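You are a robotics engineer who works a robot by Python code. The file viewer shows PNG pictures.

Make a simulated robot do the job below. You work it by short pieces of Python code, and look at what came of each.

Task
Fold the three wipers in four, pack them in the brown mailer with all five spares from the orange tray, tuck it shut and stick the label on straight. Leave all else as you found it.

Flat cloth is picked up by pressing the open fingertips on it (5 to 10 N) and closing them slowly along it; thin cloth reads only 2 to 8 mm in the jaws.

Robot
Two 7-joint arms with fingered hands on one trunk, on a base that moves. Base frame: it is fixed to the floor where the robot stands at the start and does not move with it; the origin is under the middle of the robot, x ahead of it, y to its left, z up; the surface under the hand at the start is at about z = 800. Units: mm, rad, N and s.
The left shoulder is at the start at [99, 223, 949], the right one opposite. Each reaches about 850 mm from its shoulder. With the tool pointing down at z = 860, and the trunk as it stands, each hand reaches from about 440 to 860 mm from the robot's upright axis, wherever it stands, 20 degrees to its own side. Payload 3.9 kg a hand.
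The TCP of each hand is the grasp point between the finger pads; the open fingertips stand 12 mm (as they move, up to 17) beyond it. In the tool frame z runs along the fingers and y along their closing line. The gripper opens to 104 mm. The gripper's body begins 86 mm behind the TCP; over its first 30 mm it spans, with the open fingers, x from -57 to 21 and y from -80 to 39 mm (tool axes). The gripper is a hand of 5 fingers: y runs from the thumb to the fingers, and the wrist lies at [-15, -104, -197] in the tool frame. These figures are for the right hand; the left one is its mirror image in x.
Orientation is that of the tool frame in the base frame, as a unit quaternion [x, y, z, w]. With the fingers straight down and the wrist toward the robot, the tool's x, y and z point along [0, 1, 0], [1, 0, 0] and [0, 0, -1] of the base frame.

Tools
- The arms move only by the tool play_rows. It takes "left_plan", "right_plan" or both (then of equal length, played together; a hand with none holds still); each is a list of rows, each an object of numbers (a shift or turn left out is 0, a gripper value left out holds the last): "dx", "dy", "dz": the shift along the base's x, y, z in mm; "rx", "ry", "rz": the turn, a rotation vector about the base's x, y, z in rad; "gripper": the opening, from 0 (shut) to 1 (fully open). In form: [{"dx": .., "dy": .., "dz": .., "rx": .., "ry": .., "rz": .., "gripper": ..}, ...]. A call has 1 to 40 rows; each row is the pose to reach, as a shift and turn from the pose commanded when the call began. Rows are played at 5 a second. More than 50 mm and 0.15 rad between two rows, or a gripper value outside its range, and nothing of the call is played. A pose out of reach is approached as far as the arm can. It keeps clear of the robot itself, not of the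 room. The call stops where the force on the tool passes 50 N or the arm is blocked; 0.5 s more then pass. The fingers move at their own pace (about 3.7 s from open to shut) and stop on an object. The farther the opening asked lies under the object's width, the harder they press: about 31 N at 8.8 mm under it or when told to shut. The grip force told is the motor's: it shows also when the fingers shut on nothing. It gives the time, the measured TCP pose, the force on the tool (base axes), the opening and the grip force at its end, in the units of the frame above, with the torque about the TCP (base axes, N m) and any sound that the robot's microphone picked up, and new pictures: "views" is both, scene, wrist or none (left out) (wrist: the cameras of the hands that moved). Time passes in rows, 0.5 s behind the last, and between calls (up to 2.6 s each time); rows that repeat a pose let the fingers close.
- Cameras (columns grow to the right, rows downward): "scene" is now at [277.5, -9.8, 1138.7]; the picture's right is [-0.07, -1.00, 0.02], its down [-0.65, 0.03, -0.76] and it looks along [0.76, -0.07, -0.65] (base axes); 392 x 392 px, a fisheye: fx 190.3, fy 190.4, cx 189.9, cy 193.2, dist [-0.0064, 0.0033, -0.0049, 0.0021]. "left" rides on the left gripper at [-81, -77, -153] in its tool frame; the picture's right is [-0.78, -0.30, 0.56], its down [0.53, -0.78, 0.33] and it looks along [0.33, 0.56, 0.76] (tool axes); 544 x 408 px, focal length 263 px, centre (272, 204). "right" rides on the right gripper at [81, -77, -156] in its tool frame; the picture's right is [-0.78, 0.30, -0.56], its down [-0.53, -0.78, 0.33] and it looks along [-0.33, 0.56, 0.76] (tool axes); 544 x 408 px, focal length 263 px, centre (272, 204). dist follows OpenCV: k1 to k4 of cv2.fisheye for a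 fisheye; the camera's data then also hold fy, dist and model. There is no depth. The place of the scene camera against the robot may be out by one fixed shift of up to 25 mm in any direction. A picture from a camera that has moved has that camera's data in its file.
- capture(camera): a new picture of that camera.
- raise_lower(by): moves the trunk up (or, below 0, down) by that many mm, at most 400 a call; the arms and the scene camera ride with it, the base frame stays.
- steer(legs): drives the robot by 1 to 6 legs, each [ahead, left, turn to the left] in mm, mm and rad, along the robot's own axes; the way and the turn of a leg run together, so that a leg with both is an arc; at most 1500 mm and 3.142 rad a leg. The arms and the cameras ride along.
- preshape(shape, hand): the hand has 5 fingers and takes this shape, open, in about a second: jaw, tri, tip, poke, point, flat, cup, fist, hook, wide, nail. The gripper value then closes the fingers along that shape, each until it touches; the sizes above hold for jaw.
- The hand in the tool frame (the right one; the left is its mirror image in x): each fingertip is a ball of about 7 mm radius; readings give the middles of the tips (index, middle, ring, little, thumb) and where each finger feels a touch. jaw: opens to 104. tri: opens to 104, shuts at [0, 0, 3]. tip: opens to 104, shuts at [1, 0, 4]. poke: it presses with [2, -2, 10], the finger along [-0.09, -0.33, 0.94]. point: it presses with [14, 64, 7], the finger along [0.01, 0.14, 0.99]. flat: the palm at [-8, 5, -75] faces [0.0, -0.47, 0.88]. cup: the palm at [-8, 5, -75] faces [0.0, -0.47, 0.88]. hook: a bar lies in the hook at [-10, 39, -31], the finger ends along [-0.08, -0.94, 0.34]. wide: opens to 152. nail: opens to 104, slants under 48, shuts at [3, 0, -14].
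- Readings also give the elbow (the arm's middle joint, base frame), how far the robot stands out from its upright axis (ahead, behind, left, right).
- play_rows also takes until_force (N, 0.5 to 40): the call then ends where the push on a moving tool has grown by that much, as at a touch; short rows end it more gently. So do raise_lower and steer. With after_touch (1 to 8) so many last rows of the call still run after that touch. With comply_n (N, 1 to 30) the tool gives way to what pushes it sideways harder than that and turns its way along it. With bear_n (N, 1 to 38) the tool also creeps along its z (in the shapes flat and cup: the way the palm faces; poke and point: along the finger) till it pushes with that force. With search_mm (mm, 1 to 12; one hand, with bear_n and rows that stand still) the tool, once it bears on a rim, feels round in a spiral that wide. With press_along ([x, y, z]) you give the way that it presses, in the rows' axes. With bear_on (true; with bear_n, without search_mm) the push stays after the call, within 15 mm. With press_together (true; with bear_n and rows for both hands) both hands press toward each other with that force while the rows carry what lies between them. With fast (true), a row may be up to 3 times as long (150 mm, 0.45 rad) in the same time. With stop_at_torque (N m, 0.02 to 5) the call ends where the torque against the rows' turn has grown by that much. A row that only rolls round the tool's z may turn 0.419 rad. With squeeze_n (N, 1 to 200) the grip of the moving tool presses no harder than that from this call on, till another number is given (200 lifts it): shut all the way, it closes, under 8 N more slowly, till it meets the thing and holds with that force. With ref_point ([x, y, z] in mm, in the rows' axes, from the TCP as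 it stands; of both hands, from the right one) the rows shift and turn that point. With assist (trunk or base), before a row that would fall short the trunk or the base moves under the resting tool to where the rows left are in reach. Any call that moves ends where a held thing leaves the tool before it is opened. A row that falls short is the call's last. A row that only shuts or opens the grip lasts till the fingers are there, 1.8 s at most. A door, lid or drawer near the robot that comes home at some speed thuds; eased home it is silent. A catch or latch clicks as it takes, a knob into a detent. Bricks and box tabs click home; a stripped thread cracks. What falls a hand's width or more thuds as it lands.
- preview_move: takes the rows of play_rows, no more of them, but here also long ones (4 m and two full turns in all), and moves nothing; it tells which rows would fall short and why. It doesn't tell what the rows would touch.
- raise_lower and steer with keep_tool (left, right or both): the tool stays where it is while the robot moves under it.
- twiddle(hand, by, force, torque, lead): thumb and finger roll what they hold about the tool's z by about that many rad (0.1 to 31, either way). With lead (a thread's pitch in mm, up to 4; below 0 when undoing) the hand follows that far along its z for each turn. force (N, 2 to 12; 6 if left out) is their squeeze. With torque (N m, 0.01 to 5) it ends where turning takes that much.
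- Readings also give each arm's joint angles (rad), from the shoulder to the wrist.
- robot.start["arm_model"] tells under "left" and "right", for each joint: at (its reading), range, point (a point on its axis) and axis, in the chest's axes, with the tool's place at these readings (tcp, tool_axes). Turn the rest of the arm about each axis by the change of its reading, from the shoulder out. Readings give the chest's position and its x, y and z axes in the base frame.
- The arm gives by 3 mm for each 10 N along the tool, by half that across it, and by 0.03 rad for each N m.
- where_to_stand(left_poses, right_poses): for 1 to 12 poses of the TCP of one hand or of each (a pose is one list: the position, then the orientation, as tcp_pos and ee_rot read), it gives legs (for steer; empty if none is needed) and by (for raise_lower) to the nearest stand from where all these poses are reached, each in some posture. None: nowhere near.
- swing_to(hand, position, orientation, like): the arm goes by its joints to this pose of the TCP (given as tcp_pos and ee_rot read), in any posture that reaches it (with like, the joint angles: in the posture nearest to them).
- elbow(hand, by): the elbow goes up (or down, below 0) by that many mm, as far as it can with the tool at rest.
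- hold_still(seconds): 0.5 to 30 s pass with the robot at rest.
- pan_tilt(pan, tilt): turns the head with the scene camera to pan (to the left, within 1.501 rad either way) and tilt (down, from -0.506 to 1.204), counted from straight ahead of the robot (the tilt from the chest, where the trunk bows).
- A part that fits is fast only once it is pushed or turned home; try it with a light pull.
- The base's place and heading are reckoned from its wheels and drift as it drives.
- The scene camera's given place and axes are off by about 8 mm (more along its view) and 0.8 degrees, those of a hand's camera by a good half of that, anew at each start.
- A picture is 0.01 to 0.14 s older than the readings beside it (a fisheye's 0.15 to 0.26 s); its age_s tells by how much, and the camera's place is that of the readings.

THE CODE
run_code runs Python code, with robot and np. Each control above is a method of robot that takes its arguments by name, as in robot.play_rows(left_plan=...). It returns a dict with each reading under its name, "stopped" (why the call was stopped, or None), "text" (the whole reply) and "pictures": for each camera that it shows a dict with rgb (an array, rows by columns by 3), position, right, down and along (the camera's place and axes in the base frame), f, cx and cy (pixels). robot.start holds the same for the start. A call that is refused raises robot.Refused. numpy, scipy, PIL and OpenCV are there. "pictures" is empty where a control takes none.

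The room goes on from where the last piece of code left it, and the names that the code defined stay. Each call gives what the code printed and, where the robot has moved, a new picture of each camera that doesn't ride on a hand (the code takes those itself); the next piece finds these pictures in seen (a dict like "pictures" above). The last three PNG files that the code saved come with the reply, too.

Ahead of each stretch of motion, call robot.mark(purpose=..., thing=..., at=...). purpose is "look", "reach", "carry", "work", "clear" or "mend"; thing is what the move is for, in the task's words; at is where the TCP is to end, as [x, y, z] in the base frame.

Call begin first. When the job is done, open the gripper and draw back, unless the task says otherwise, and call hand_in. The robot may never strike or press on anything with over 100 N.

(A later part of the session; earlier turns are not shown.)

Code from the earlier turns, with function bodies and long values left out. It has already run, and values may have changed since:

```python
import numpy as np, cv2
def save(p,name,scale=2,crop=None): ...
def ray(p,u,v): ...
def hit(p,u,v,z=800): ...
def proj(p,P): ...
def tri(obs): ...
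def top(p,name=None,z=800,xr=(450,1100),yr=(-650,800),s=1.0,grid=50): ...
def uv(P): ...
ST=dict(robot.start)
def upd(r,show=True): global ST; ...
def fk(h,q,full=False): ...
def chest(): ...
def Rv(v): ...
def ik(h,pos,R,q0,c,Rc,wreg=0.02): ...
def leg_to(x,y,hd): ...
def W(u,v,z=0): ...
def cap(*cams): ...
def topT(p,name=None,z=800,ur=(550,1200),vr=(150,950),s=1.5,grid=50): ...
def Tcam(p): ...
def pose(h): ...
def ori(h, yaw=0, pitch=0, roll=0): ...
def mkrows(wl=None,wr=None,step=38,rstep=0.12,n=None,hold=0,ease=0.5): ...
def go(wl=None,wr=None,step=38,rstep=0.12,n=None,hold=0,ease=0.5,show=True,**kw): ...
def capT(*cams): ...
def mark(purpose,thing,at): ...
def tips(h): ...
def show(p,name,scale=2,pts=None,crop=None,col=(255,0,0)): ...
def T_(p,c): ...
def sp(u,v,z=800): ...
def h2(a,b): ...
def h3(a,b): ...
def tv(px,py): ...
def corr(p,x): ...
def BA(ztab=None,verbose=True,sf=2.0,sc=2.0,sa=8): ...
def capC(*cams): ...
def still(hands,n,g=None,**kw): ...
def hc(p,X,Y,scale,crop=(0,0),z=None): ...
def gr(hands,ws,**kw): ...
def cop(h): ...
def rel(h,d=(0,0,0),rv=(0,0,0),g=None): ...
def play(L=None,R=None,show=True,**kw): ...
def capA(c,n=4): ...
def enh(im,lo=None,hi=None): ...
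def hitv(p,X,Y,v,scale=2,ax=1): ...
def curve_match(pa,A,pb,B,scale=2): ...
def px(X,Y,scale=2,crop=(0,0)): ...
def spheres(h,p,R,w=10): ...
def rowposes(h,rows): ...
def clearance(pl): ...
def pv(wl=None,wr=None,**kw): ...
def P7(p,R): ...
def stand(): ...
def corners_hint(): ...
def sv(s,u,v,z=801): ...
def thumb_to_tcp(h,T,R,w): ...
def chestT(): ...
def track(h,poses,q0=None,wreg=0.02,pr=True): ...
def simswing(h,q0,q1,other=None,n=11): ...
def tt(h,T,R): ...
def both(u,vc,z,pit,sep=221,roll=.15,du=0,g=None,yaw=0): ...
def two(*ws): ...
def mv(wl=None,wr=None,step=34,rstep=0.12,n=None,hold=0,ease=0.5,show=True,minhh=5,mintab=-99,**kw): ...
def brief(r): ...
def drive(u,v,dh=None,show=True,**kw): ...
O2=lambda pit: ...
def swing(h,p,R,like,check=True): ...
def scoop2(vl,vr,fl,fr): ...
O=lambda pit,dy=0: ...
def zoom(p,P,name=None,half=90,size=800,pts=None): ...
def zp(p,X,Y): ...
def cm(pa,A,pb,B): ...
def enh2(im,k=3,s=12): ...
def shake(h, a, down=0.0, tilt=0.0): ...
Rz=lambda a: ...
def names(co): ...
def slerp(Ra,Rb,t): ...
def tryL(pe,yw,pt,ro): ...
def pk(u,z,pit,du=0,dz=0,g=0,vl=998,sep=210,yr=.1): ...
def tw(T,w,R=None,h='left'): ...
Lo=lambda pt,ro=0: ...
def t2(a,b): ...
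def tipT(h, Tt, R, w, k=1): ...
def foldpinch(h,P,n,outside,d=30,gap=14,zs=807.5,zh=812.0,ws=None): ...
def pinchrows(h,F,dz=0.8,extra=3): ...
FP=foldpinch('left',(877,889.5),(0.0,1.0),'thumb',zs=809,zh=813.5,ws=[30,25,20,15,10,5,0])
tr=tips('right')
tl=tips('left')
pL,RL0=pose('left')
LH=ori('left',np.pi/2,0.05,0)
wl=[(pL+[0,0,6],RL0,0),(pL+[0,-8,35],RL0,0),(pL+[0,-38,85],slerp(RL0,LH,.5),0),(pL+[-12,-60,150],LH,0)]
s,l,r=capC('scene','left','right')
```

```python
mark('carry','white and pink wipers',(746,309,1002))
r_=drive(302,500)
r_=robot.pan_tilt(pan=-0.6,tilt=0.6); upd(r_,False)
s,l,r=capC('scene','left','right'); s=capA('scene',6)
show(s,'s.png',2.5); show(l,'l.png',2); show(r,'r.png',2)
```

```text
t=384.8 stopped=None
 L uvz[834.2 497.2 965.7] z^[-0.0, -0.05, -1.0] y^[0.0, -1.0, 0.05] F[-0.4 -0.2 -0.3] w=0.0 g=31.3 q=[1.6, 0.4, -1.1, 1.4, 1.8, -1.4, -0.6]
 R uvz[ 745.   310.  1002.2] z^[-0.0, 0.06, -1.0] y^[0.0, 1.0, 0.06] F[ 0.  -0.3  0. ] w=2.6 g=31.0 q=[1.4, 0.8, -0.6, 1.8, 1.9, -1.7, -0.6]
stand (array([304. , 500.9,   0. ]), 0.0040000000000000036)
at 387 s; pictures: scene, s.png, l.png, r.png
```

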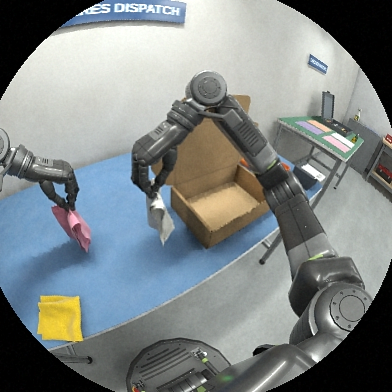

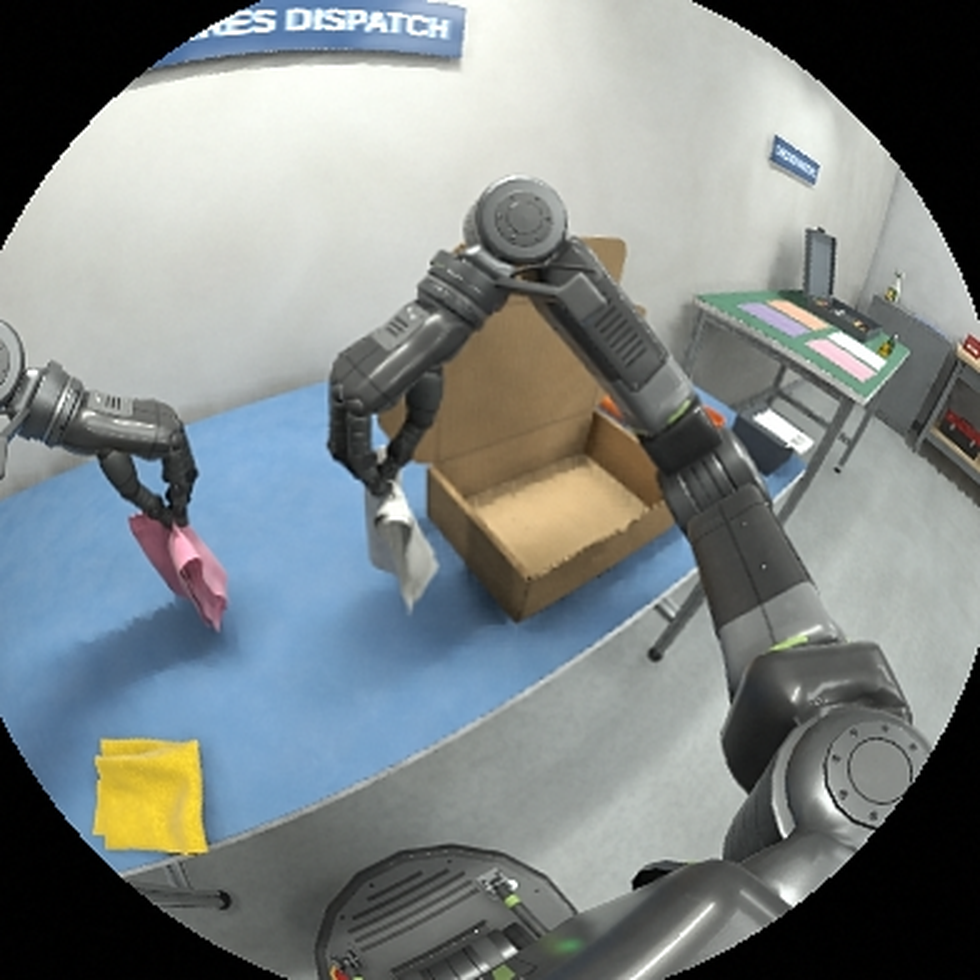

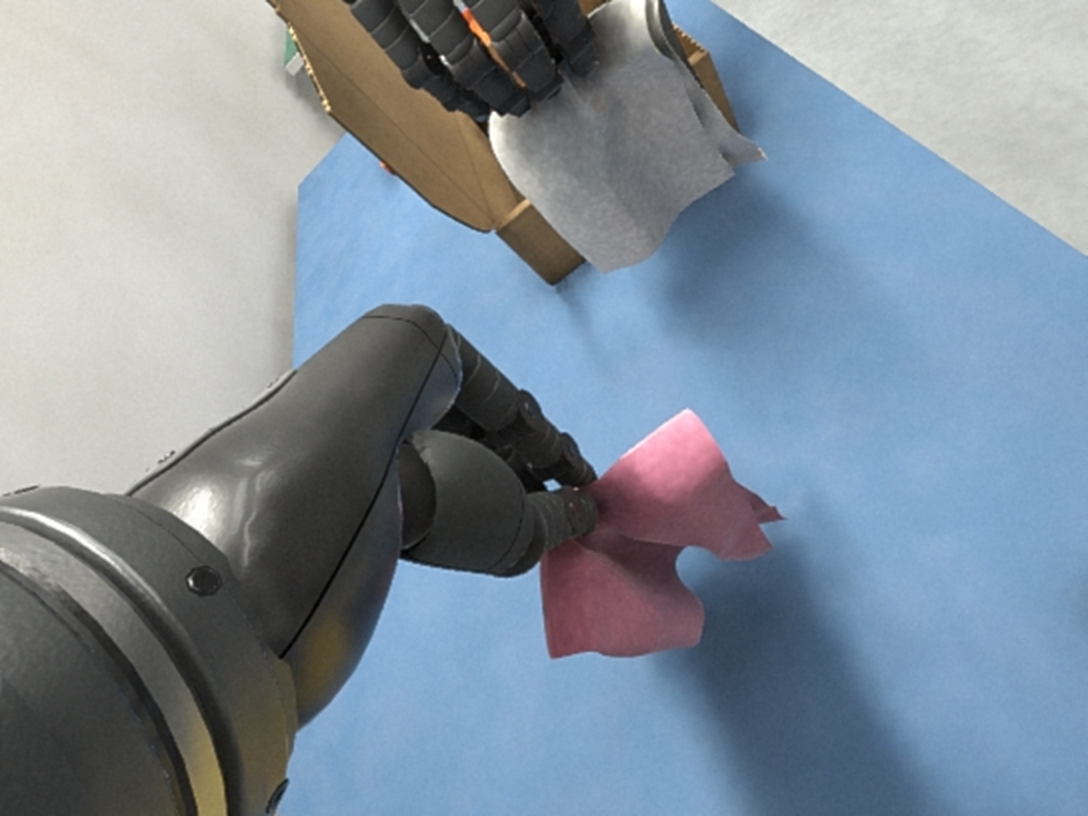

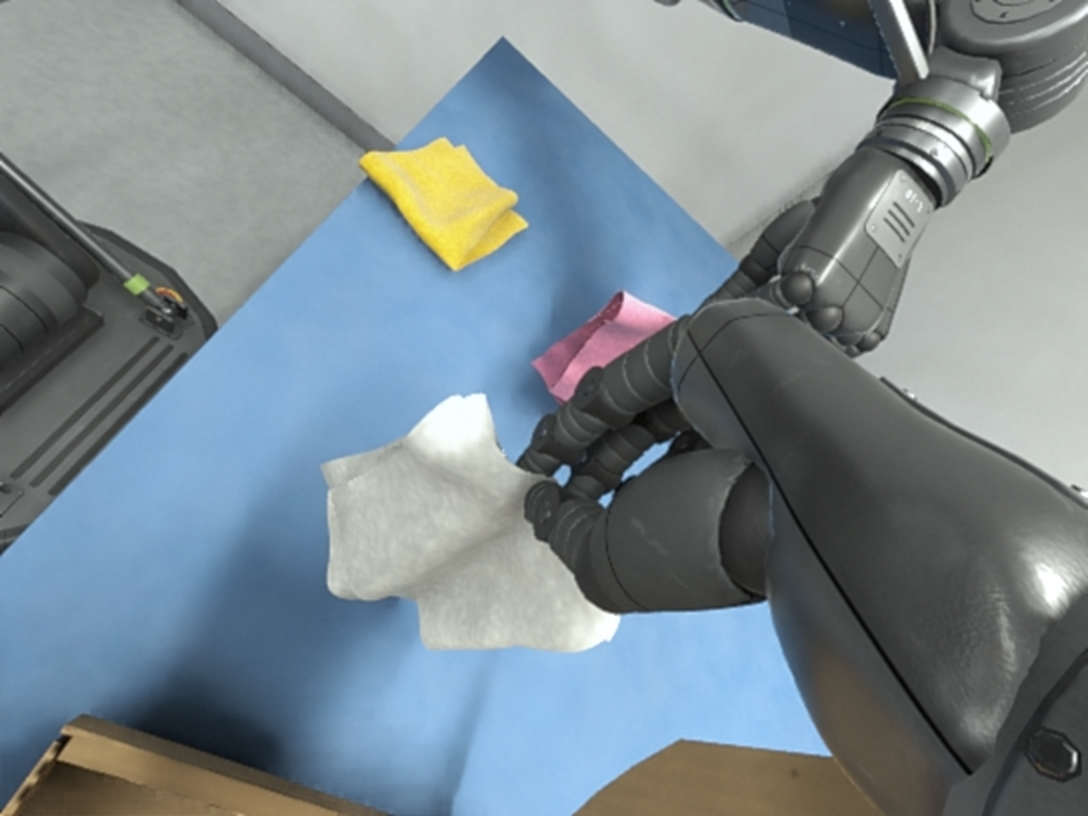

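```python
S=lambda X,Y:(s,(X+.5)/2.5-.5,(Y+.5)/2.5-.5)
H=lambda c,X,Y:(c,(X+.5)/2-.5,(Y+.5)/2-.5)
print('FL top',tri([H(r,80,715),S(526,577)]))
print('BL top',tri([H(l,495,230),S(428,466)]))
print('BL bot',hit(*H(l,553,285),800),hit(*S(430,518),800),'FL bot',hit(*S(518,622),800))
print('left rim outer',[hit(*H(r,X,Y),888) for X,Y in [(80,715),(240,765),(385,810)]],'inner',[hit(*H(r,X,Y),888) for X,Y in [(62,735),(200,783),(300,814)]])
print('floor',hit(*S(468,497),803),hit(*S(585,453),803),hit(*S(650,508),803))
print('dust',tri([H(r,682,740),H(l,383,162)]),tri([H(r,682,740),S(380,420)]))
zoom(s,np.array([740,60,850.]),'zs.png',half=220,size=1000)
```

```text
FL top (array([654.1, 208.5, 887.1]), [3.339077888639201, 3.3389576621641885])
BL top (array([852.9, 201.7, 884. ]), [1.0302007296760265, 1.0306934690548226])
BL bot [852.1 203.7 800. ] [841.8 203.8 800. ] FL bot [649.1 201.9 800. ]
left rim outer [array([656.5, 210.9, 888. ]), array([713.3, 211.2, 888. ]), array([776. , 211.5, 888. ])] inner [array([655.6, 204.5, 888. ]), array([703.4, 202.9, 888. ]), array([742.8, 202.6, 888. ])]
floor [848.  137.9 803. ] [839.1 -89.5 803. ] [690.6 -87.8 803. ]
dust (array([846.4, 262.6, 998.8]), [13.3308118366643, 13.32954258298419]) (array([849.5, 265.7, 976.6]), [0.8647714282442216, 0.8651912837731124])
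at 387 s; pictures: zs.png
```

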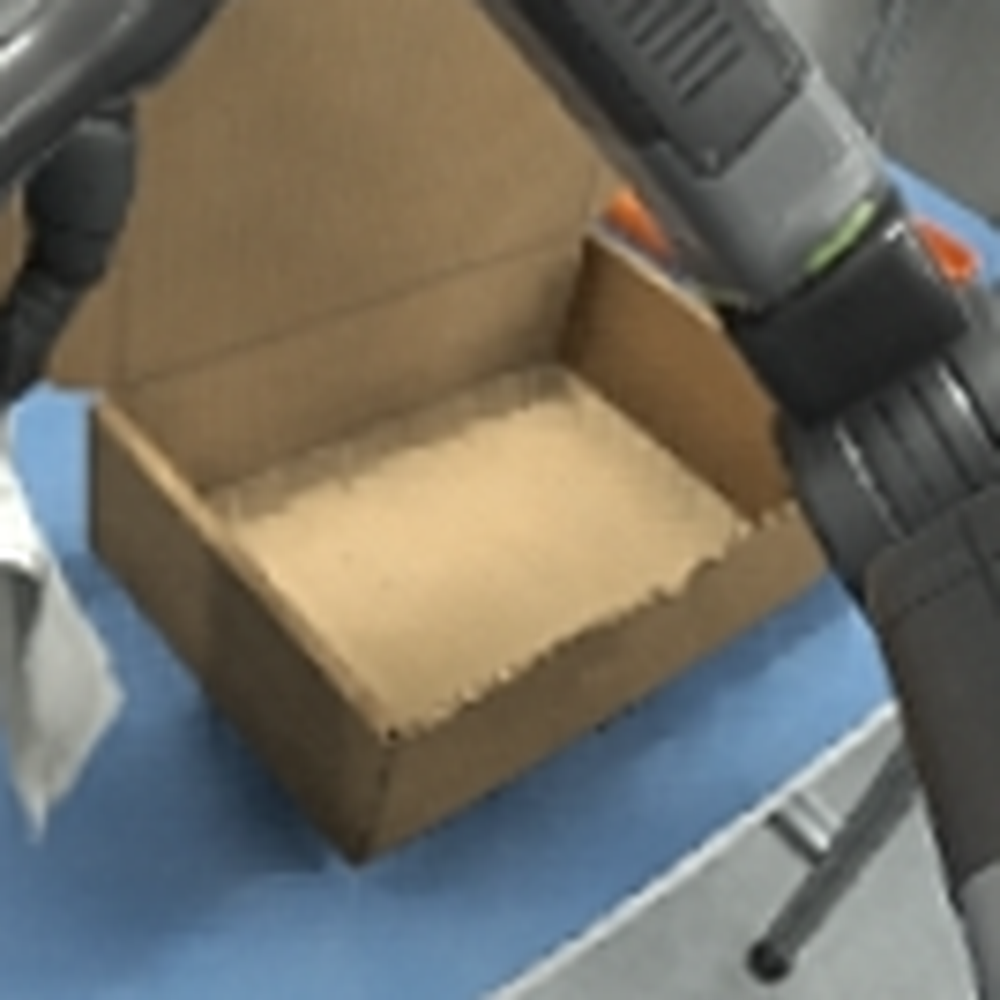

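```python
cC,RC=chestT(); st=stand()[0]
def ikS(h,p,R,su,sv_,q0=None,dz=0):
    q0=np.array(ST[h+'_joint angles']) if q0 is None else q0
    o=ik(h,np.array(p,float),R,q0,cC+np.array([su-st[0],sv_-st[1],dz]),RC); return o[0].round(2),round(o[1],1),round(o[2],3)
np.set_printoptions(precision=2,suppress=True)
for su,sv_ in [(330,330),(340,280),(320,230)]:
    print(su,sv_)
    for pt in (0,.25): print(' R',pt,ikS('right',(757,52,828),ori('right',np.pi/2,pt,0),su,sv_))
    for pt in (0,-.4): print(' L',pt,ikS('left',(757,52,845),ori('left',np.pi/2,pt,0),su,sv_))
    print(' L out',ikS('left',(757,10,900),ori('left',np.pi/2,-.3,0),su,sv_))
    print(' R yellow',ikS('right',(640,600,815),ori('right',1.35,.2,0),su,sv_),' L yellow',ikS('left',(640,600,815),ori('left',1.79,-.2,0),su,sv_))
```

```text
330 330
 R 0 (array([ 1.17,  1.2 , -0.98,  1.8 ,  1.96, -1.35, -1.07]), np.float64(0.0), np.float64(0.0))
 R 0.25 (array([ 0.81,  1.15, -0.58,  1.7 ,  2.09, -1.39, -1.23]), np.float64(0.0), np.float64(0.0))
 L 0 (array([ 1.6 , -0.28, -1.46,  1.09,  1.55, -1.01, -0.26]), np.float64(0.0), np.float64(0.0))
 L -0.4 (array([ 1.73, -0.4 , -1.57,  0.96,  1.61, -1.15, -0.21]), np.float64(8.6), np.float64(0.187))
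 L out (array([ 1.84, -0.4 , -1.57,  0.97,  1.73, -0.99, -0.2 ]), np.float64(12.9), np.float64(0.266))
 R yellow (array([ 1.33, -0.11, -1.48,  1.77,  0.79, -1.02,  0.55]), np.float64(0.0), np.float64(0.0))  L yellow (array([ 1.28,  1.38, -1.2 ,  2.25,  1.83, -1.31, -0.98]), np.float64(0.0), np.float64(0.0))
340 280
 R 0 (array([ 1.19,  1.14, -1.01,  1.91,  1.89, -1.29, -0.91]), np.float64(0.0), np.float64(0.0))
 R 0.25 (array([ 0.81,  1.1 , -0.6 ,  1.83,  2.02, -1.31, -1.09]), np.float64(0.0), np.float64(0.0))
 L 0 (array([ 1.58, -0.11, -1.44,  1.35,  1.49, -1.04, -0.16]), np.float64(0.0), np.float64(0.0))
 L -0.4 (array([ 1.73, -0.4 , -1.54,  0.95,  1.61, -1.36, -0.23]), np.float64(0.0), np.float64(0.001))
 L out (array([ 1.88, -0.4 , -1.57,  0.95,  1.79, -1.19, -0.23]), np.float64(3.3), np.float64(0.073))
 R yellow (array([ 1.35, -0.26, -1.51,  1.6 ,  0.79, -0.99,  0.58]), np.float64(0.0), np.float64(0.0))  L yellow (array([ 1.14,  1.52, -1.08,  2.21,  1.91, -1.32, -1.18]), np.float64(0.0), np.float64(0.0))
320 230
 R 0 (array([ 1.27,  1.  , -1.09,  1.87,  1.82, -1.26, -0.8 ]), np.float64(0.0), np.float64(0.0))
 R 0.25 (array([ 0.94,  0.98, -0.73,  1.82,  1.94, -1.26, -0.98]), np.float64(0.0), np.float64(0.0))
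 L 0 (array([ 1.55,  0.03, -1.4 ,  1.43,  1.51, -1.07, -0.22]), np.float64(0.0), np.float64(0.0))
 L -0.4 (array([ 1.73, -0.23, -1.54,  1.12,  1.62, -1.36, -0.23]), np.float64(0.0), np.float64(0.0))
 L out (array([ 1.83, -0.31, -1.49,  0.99,  1.71, -1.33, -0.27]), np.float64(0.0), np.float64(0.001))
 R yellow (array([ 1.41, -0.4 , -1.54,  1.33,  0.89, -0.88,  0.49]), np.float64(0.0), np.float64(0.001))  L yellow (array([ 1.12,  1.55, -1.06,  2.05,  1.96, -1.38, -1.36]), np.float64(0.0), np.float64(0.0))
at 387 s; pictures: none, as the robot has not moved
```

```python
Ro=lambda pt,ro=0,yw=np.pi/2: ori('right',yw,pt,ro)
wr=[((754,262,948),Ro(.05),0),((756,195,940),Ro(.08),0),((756,140,912),Ro(.15),0),((756,100,868),Ro(.22),0),((756,72,838),Ro(.3),0),((756,52,826),Ro(.35),0)]
pv(None,wr)
o=track('right',[(w[0],w[1]) for w in wr])
for w in wr[2:]:
    sp_=spheres('right',np.array(w[0],float),w[1],5)
    print([ (np.round(c_).tolist(),rr) for c_,rr in (zip(*sp_) if isinstance(sp_,tuple) else sp_)][:4])
```

```text
10 rows: every row is in reach || hand-hand (140, 0, 7, 8)  table (np.float64(11.6), 9, 'right', 16)
0 [1.56, 1.09, -1.09, 1.72, 2.09, -1.48, -0.88] e=0,0.00 elbow [ 525.   -1. 1039.]
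1 [1.56, 1.19, -1.13, 1.6, 2.18, -1.54, -1.09] e=0,0.00 elbow [ 495.  -17. 1044.]
2 [1.43, 1.25, -1.07, 1.45, 2.23, -1.59, -1.3] e=0,0.00 elbow [ 475.  -25. 1032.]
3 [1.24, 1.24, -0.96, 1.29, 2.25, -1.64, -1.5] e=0,0.00 elbow [ 470.  -24. 1012.]
4 [1.13, 1.2, -0.88, 1.11, 2.27, -1.71, -1.65] e=0,0.00 elbow [475. -19. 994.]
5 [1.13, 1.16, -0.88, 0.96, 2.28, -1.79, -1.74] e=0,0.00 elbow [485. -13. 987.]
[([670.0, 31.0, 1064.0], np.float64(27.0)), ([701.0, 31.0, 1067.0], np.float64(14.0)), ([731.0, 27.0, 1069.0], np.float64(14.0)), ([771.0, 8.0, 1091.0], np.float64(55.0))]
[([670.0, -19.0, 1012.0], np.float64(27.0)), ([701.0, -20.0, 1015.0], np.float64(14.0)), ([731.0, -23.0, 1017.0], np.float64(14.0)), ([771.0, -44.0, 1038.0], np.float64(55.0))]
[([670.0, -59.0, 972.0], np.float64(27.0)), ([701.0, -59.0, 975.0], np.float64(14.0)), ([731.0, -63.0, 976.0], np.float64(14.0)), ([771.0, -86.0, 995.0], np.float64(55.0))]
[([670.0, -85.0, 954.0], np.float64(27.0)), ([701.0, -86.0, 957.0], np.float64(14.0)), ([731.0, -90.0, 957.0], np.float64(14.0)), ([771.0, -113.0, 975.0], np.float64(55.0))]
at 387 s; pictures: scene
```

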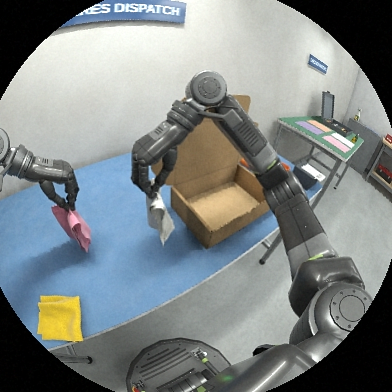

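```python
wr=[((754,262,948),Ro(.05,-.03),0),((756,195,940),Ro(.08,-.05),0),((756,142,912),Ro(.13,-.06),0),((756,105,868),Ro(.18,-.06),0),((756,80,838),Ro(.23,-.06),0),((756,60,826),Ro(.27,-.06),0)]
mark('carry','white wiper',wr[-1][0])
r_=mv(None,wr,step=17)
s,l,r=capC('scene','left','right'); s=capA('scene',4)
zoom(s,np.array([740,80,840.]),'zs.png',half=200); show(l,'l.png',2); show(r,'r.png',2)
```

```text
21 rows hand-hand (136, 0, 7, 8)  table (np.float64(12.0), 20, 'right', 16)
t=391.9 stopped=None
 L uvz[834.06 497.83 965.8 ] z^[-0.0, -0.05, -1.0] y^[0.0, -1.0, 0.05] F[-0.28 -0.15 -0.3 ] w=0.0 g=31.7 q=[1.6, 0.4, -1.1, 1.4, 1.8, -1.4, -0.6]
 R uvz[755.71  59.75 825.7 ] z^[0.06, 0.26, -0.96] y^[-0.0, 0.96, 0.27] F[1.3  0.11 0.1 ] w=2.6 g=31.4 q=[0.8, 1.1, -0.4, 1.1, 2.1, -1.8, -1.6]
at 392 s; pictures: scene, zs.png, l.png, r.png
```

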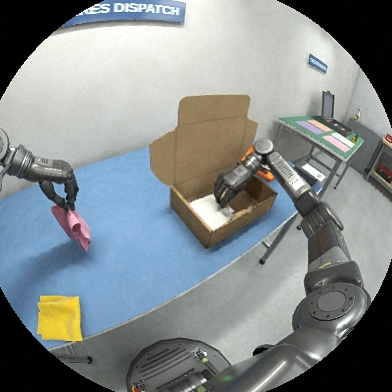

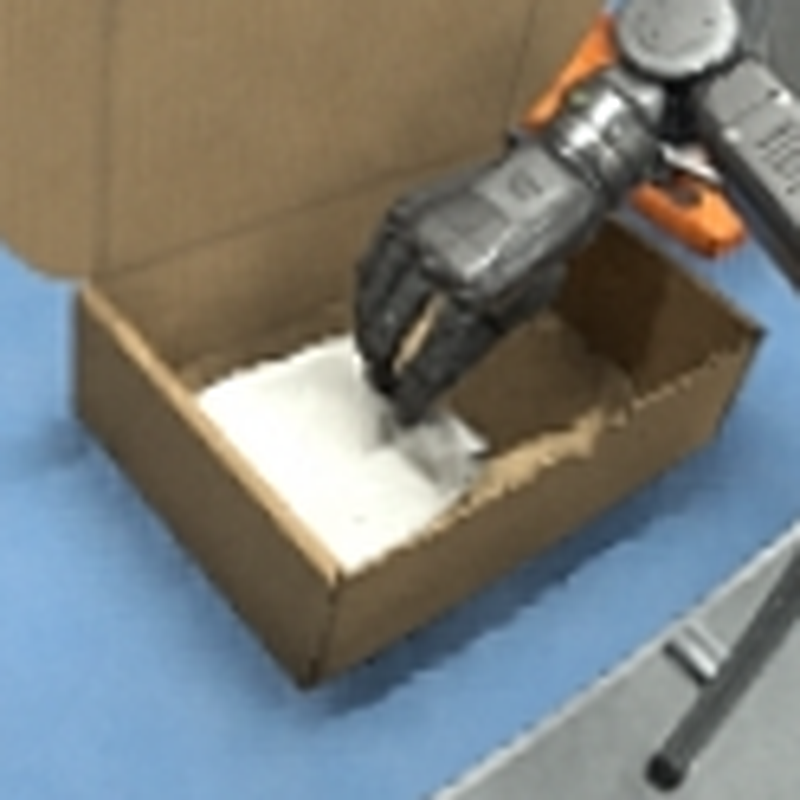

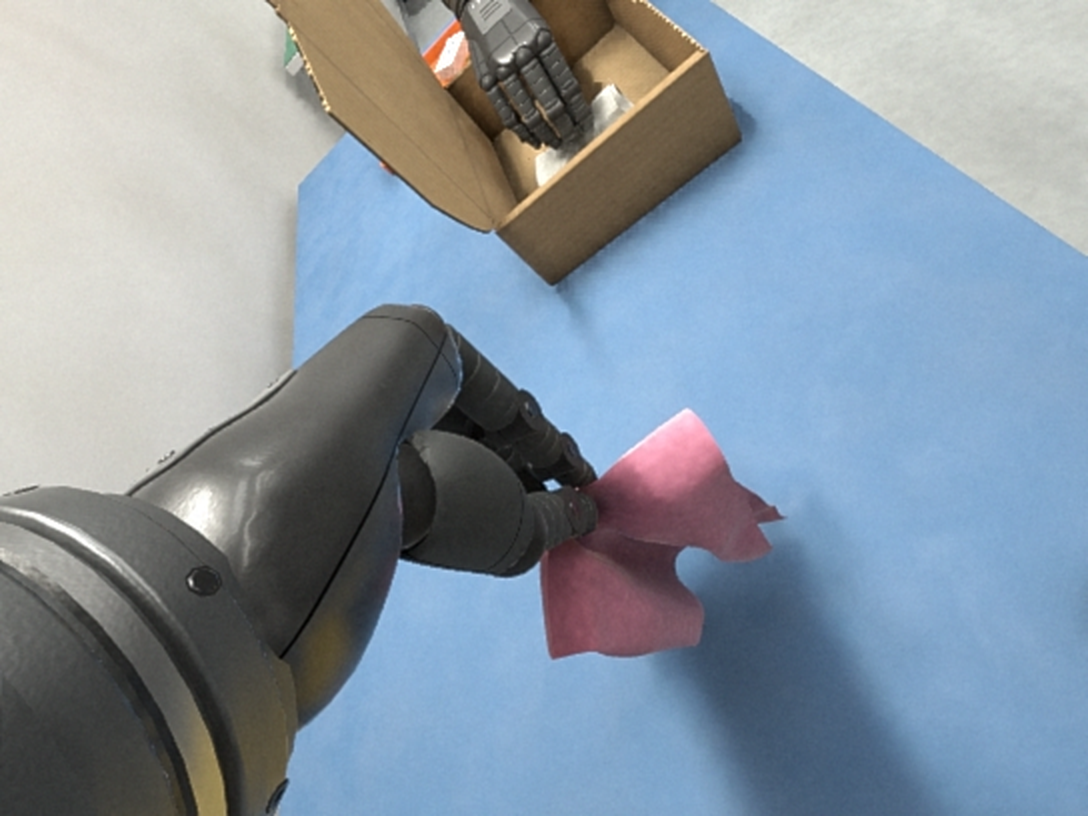

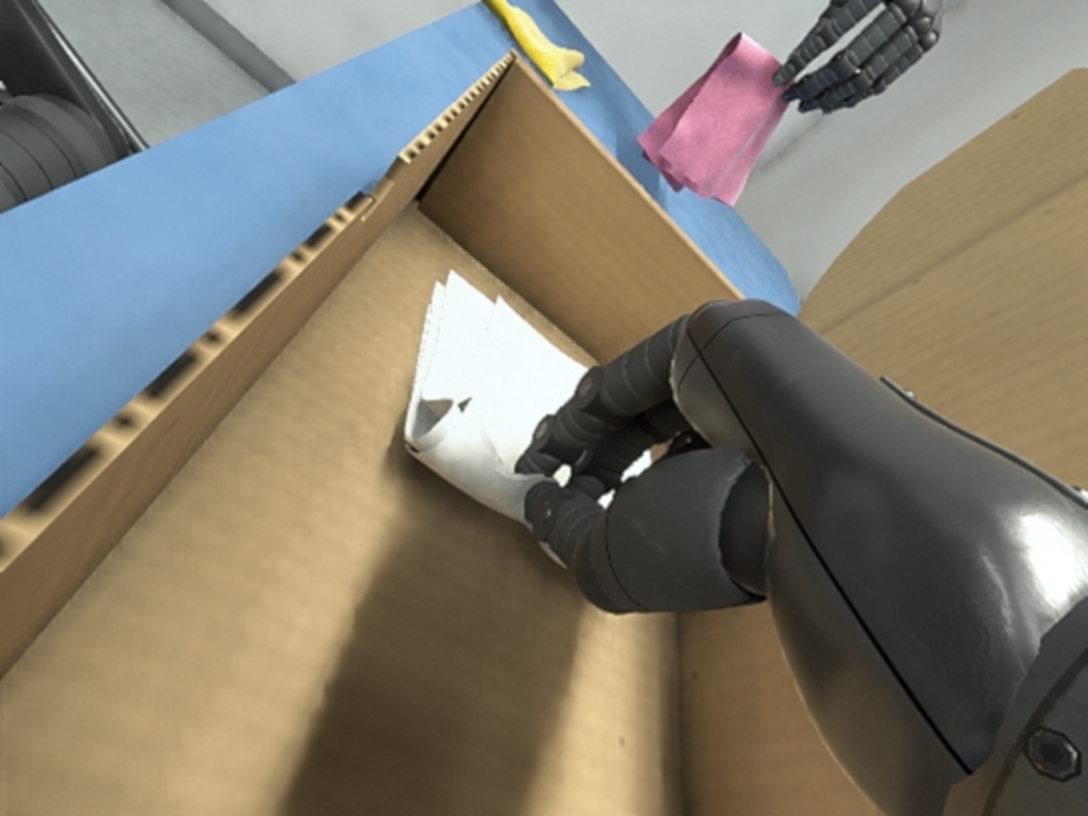

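```python
print(hit(*H(r,452,270),806),hit(*H(r,498,297),807),hit(*H(r,590,367),807),hit(*H(r,408,445),815),'floor FL',hit(*H(r,417,205),803))
pR,RR0=pose('right')
mark('clear','white wiper',(750,40,965))
r_=play(None,[rel('right',(0,-1,0),g=12),rel('right',(0,-3,1),g=18),rel('right',(0,-5,4),g=20)],show=False)
wr=[(pR+[0,-10,22],RR0,22),((752,45,900),Ro(.2,-.06),26),((745,60,960),Ro(.1,-.06,1.35),30)]
r_=mv(None,wr,step=22)
s,l,r=capC('scene','left','right'); s=capA('scene',4)
zoom(s,np.array([740,80,840.]),'zs.png',half=200); show(r,'r.png',2)
```

```text
[691.84 173.   806.  ] [718.45 179.24 807.  ] [784.92 184.24 807.  ] [704.39  58.82 815.  ] floor FL [661.48 204.74 803.  ]
7 rows hand-hand (375, 6, 7, 9)  table (np.float64(25.6), 0, 'right', 16)
t=394.7 stopped=None
 L uvz[834.06 497.83 965.6 ] z^[-0.0, -0.05, -1.0] y^[0.0, -1.0, 0.05] F[-0.07 -0.21 -0.1 ] w=0.0 g=31.6 q=[1.6, 0.4, -1.1, 1.4, 1.8, -1.4, -0.6]
 R uvz[745.02  60.78 960.4 ] z^[0.08, 0.08, -0.99] y^[0.22, 0.97, 0.1] F[-0.02 -0.51 -0.2 ] w=29.6 g=0.0 q=[1.1, 1.3, -0.4, 1.4, 2.0, -1.8, -1.1]
at 395 s; pictures: scene, zs.png, r.png
```

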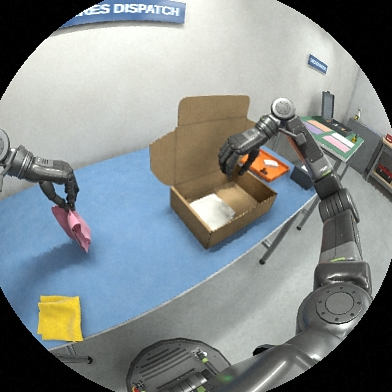

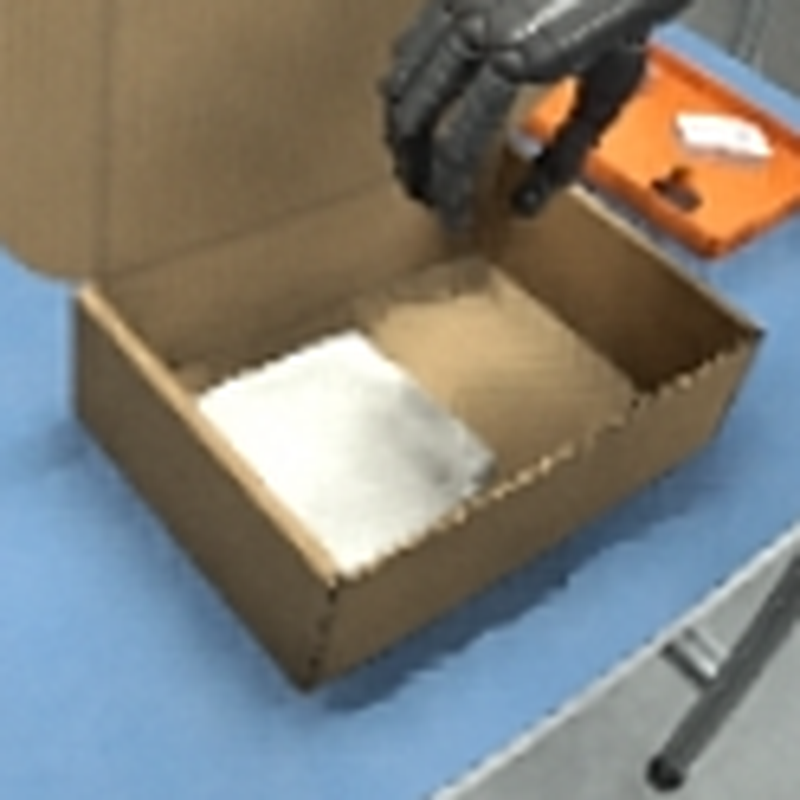

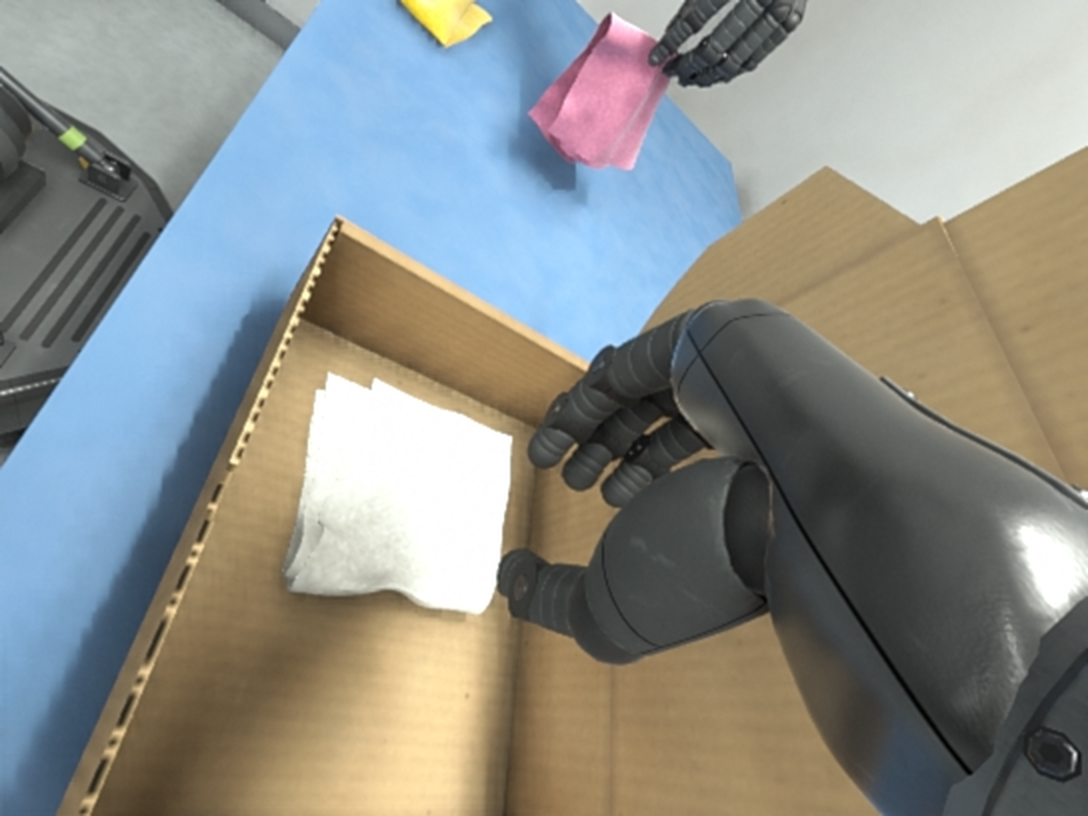

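```python
print([hit(*H(r,X,Y),808) for X,Y in [(328,373),(375,379),(512,436),(480,613),(290,590)]])
Lo=lambda pt,ro=0,yw=np.pi/2: ori('left',yw,pt,ro)
mark('carry','pink wiper',(758,290,958))
r_=mv([((742,535,958),Lo(0,-.03),0)],None,step=25)
r_=drive(320,255)
r_=robot.pan_tilt(pan=-0.3,tilt=0.62); upd(r_,False)
s,l,r=capC('scene','left','right'); s=capA('scene',4)
show(s,'s.png',2.5); show(l,'l.png',2); show(r,'r.png',2)
```

```text
[array([690.38, 167.45, 808.  ]), array([718.32, 176.91, 808.  ]), array([827.51, 179.08, 808.  ]), array([819.2 ,  51.68, 808.  ]), array([707.13,  43.47, 808.  ])]
5 rows hand-hand (376, 0, 7, 9)  table (np.float64(145.8), 4, 'left', 16)
t=396.4 stopped=None
 L uvz[742.16 535.04 958.2 ] z^[0.04, -0.01, -1.0] y^[0.0, -1.0, 0.01] F[-0.16  0.38 -0.4 ] w=0.0 g=30.9 q=[1.6, 0.6, -1.1, 1.8, 1.7, -1.4, -0.3]
 R uvz[745.18  60.4  960.  ] z^[0.08, 0.09, -0.99] y^[0.22, 0.97, 0.1] F[ 0.32 -0.76 -0.1 ] w=29.6 g=0.0 q=[1.1, 1.3, -0.4, 1.4, 2.0, -1.8, -1.1]
t=398.9 stopped=None
 L uvz[758.54 287.33 958.  ] z^[0.03, 0.0, -1.0] y^[0.0, -1.0, -0.0] F[-0.53  0.12  0.  ] w=0.0 g=31.4 q=[1.6, 0.6, -1.1, 1.8, 1.7, -1.4, -0.3]
 R uvz[ 761.64 -187.19  959.6 ] z^[0.08, 0.09, -0.99] y^[0.22, 0.97, 0.11] F[ 0.18 -0.48  0.4 ] w=29.6 g=0.1 q=[1.1, 1.3, -0.4, 1.4, 2.0, -1.8, -1.1]
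stand (array([315.31, 259.44,   0.  ]), 0.0040000000000000036)
at 400 s; pictures: scene, s.png, l.png, r.png
```

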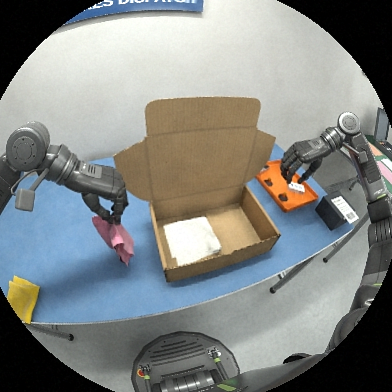

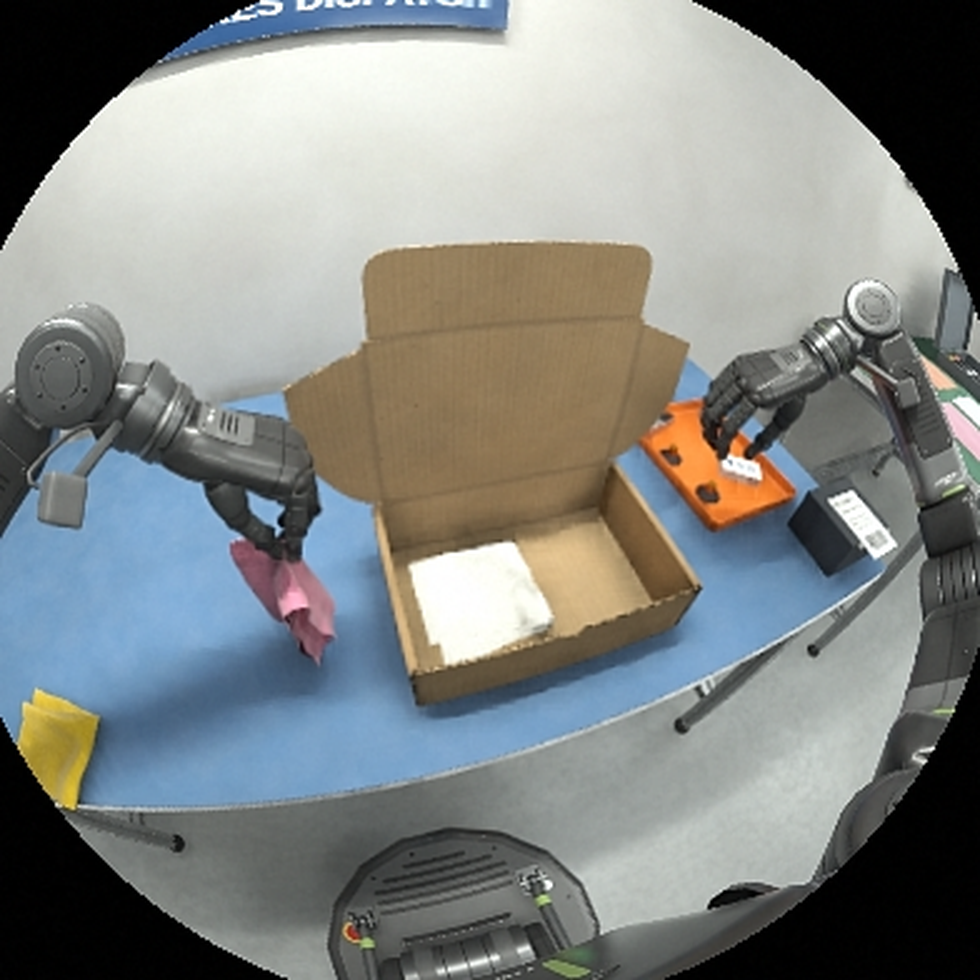

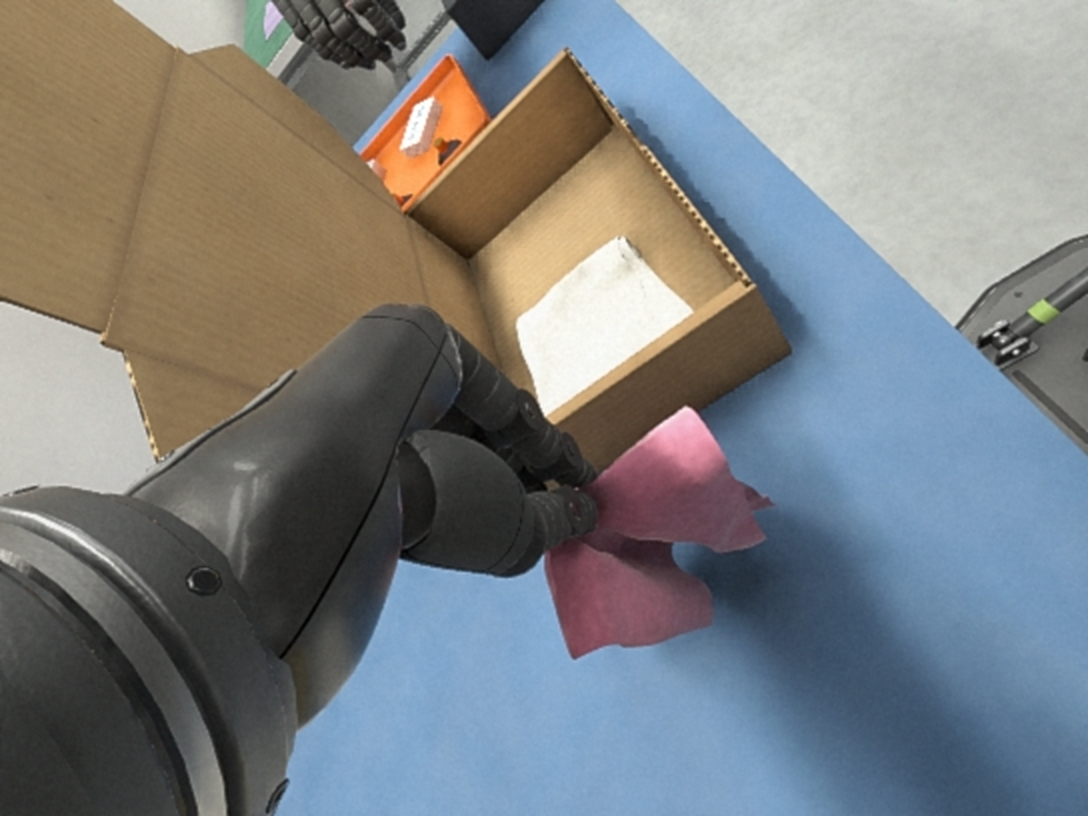

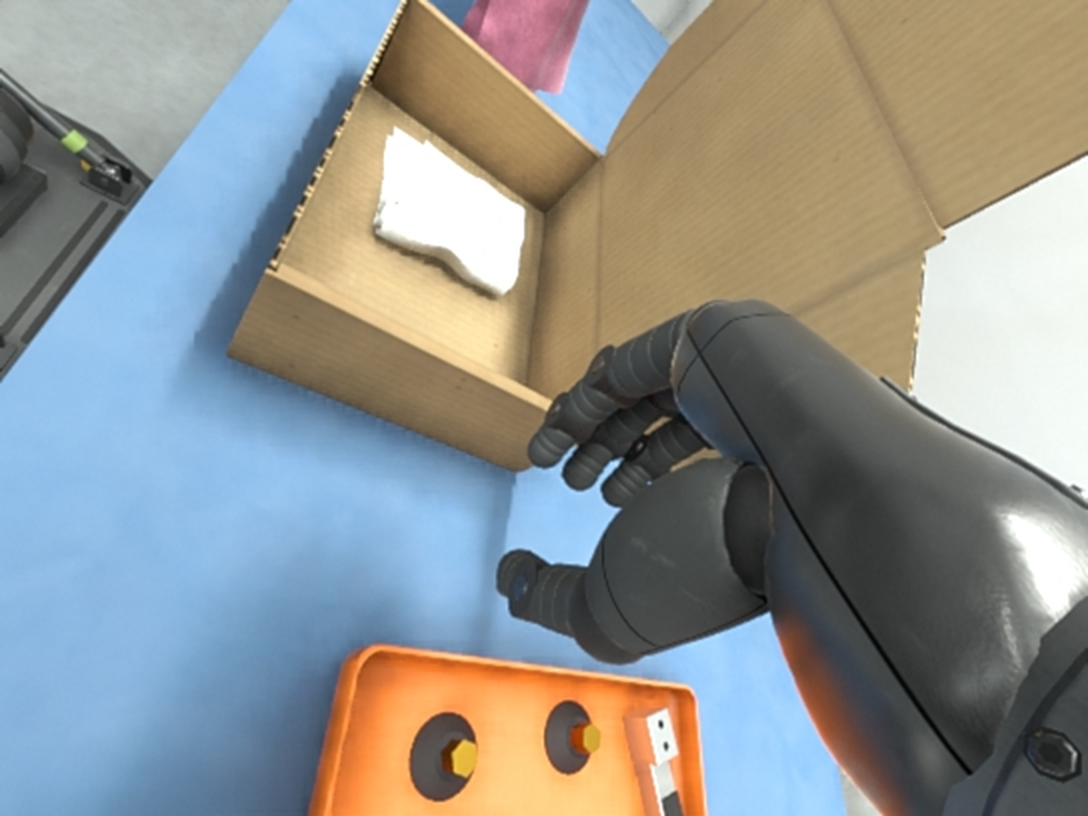

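```python
print('FR top',tri([H(l,567,47),H(r,268,272)]))
print('floor BR',hit(*H(l,468,261),803),'FR',hit(*H(l,613,127),803),'BL',hit(*H(r,545,212),803),'FL',hit(*H(r,372,87),803))
print('white S1 near',tri([H(l,620,238),H(r,375,230)]),'far',tri([H(l,518,322),H(r,500,295)]))
print('lid top L',tri([H(l,103,340),H(r,835,0)]),'lid top R',tri([H(l,176,48),H(r,945,236)]))
wl=[((758,255,945),Lo(-.03,-.03),0),((758,195,937),Lo(-.08,-.04),0),((758,142,915),Lo(-.17,-.05),0),((758,105,880),Lo(-.27,-.05),0),((758,80,855),Lo(-.35,-.05),0),((758,60,843),Lo(-.42,-.05),0)]
pv(wl,None)
mark('carry','pink wiper',wl[-1][0])
r_=mv(wl,None,step=15)
s,l,r=capC('scene','left','right'); s=capA('scene',4)
zoom(s,np.array([740,80,840.]),'zs.png',half=200); show(l,'l.png',2); show(r,'r.png',2)
```

```text
FR top (array([653.07, -89.4 , 885.73]), [1.4628534299425768, 1.4633052647313187])
floor BR [849.29 -83.39 803.  ] FR [656.95 -85.   803.  ] BL [855.26 206.56 803.  ] FL [664.34 202.87 803.  ]
white S1 near (array([703.41,  45.08, 811.91]), [0.023787517655993934, 0.03903654198984682]) far (array([812.43,  50.76, 815.81]), [1.615042492074397, 1.6152439728521628])
lid top L (array([ 876.65,  172.79, 1080.29]), [4.0520706415595305, 4.0519927391411565]) lid top R (array([ 852.45,  -79.21, 1082.51]), [1.066969261272194, 1.0667734415580339])
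8 rows: every row is in reach || hand-hand (145, 7, 6, 9)  table (np.float64(28.5), 7, 'left', 12)
20 rows hand-hand (145, 19, 6, 9)  table (np.float64(28.5), 19, 'left', 12)
t=404.9 stopped=None
 L uvz[757.97  60.21 842.4 ] z^[0.05, 0.4, -0.91] y^[0.0, -0.91, -0.4] F[-0.21  0.68 -0.2 ] w=0.0 g=31.6 q=[1.7, -0.3, -1.5, 1.1, 1.6, -1.4, -0.2]
 R uvz[ 761.68 -186.17  960.2 ] z^[0.08, 0.09, -0.99] y^[0.22, 0.97, 0.1] F[ 0.28 -0.46  0.  ] w=29.6 g=0.1 q=[1.1, 1.3, -0.4, 1.4, 2.0, -1.8, -1.1]
at 406 s; pictures: scene, zs.png, l.png, r.png
```

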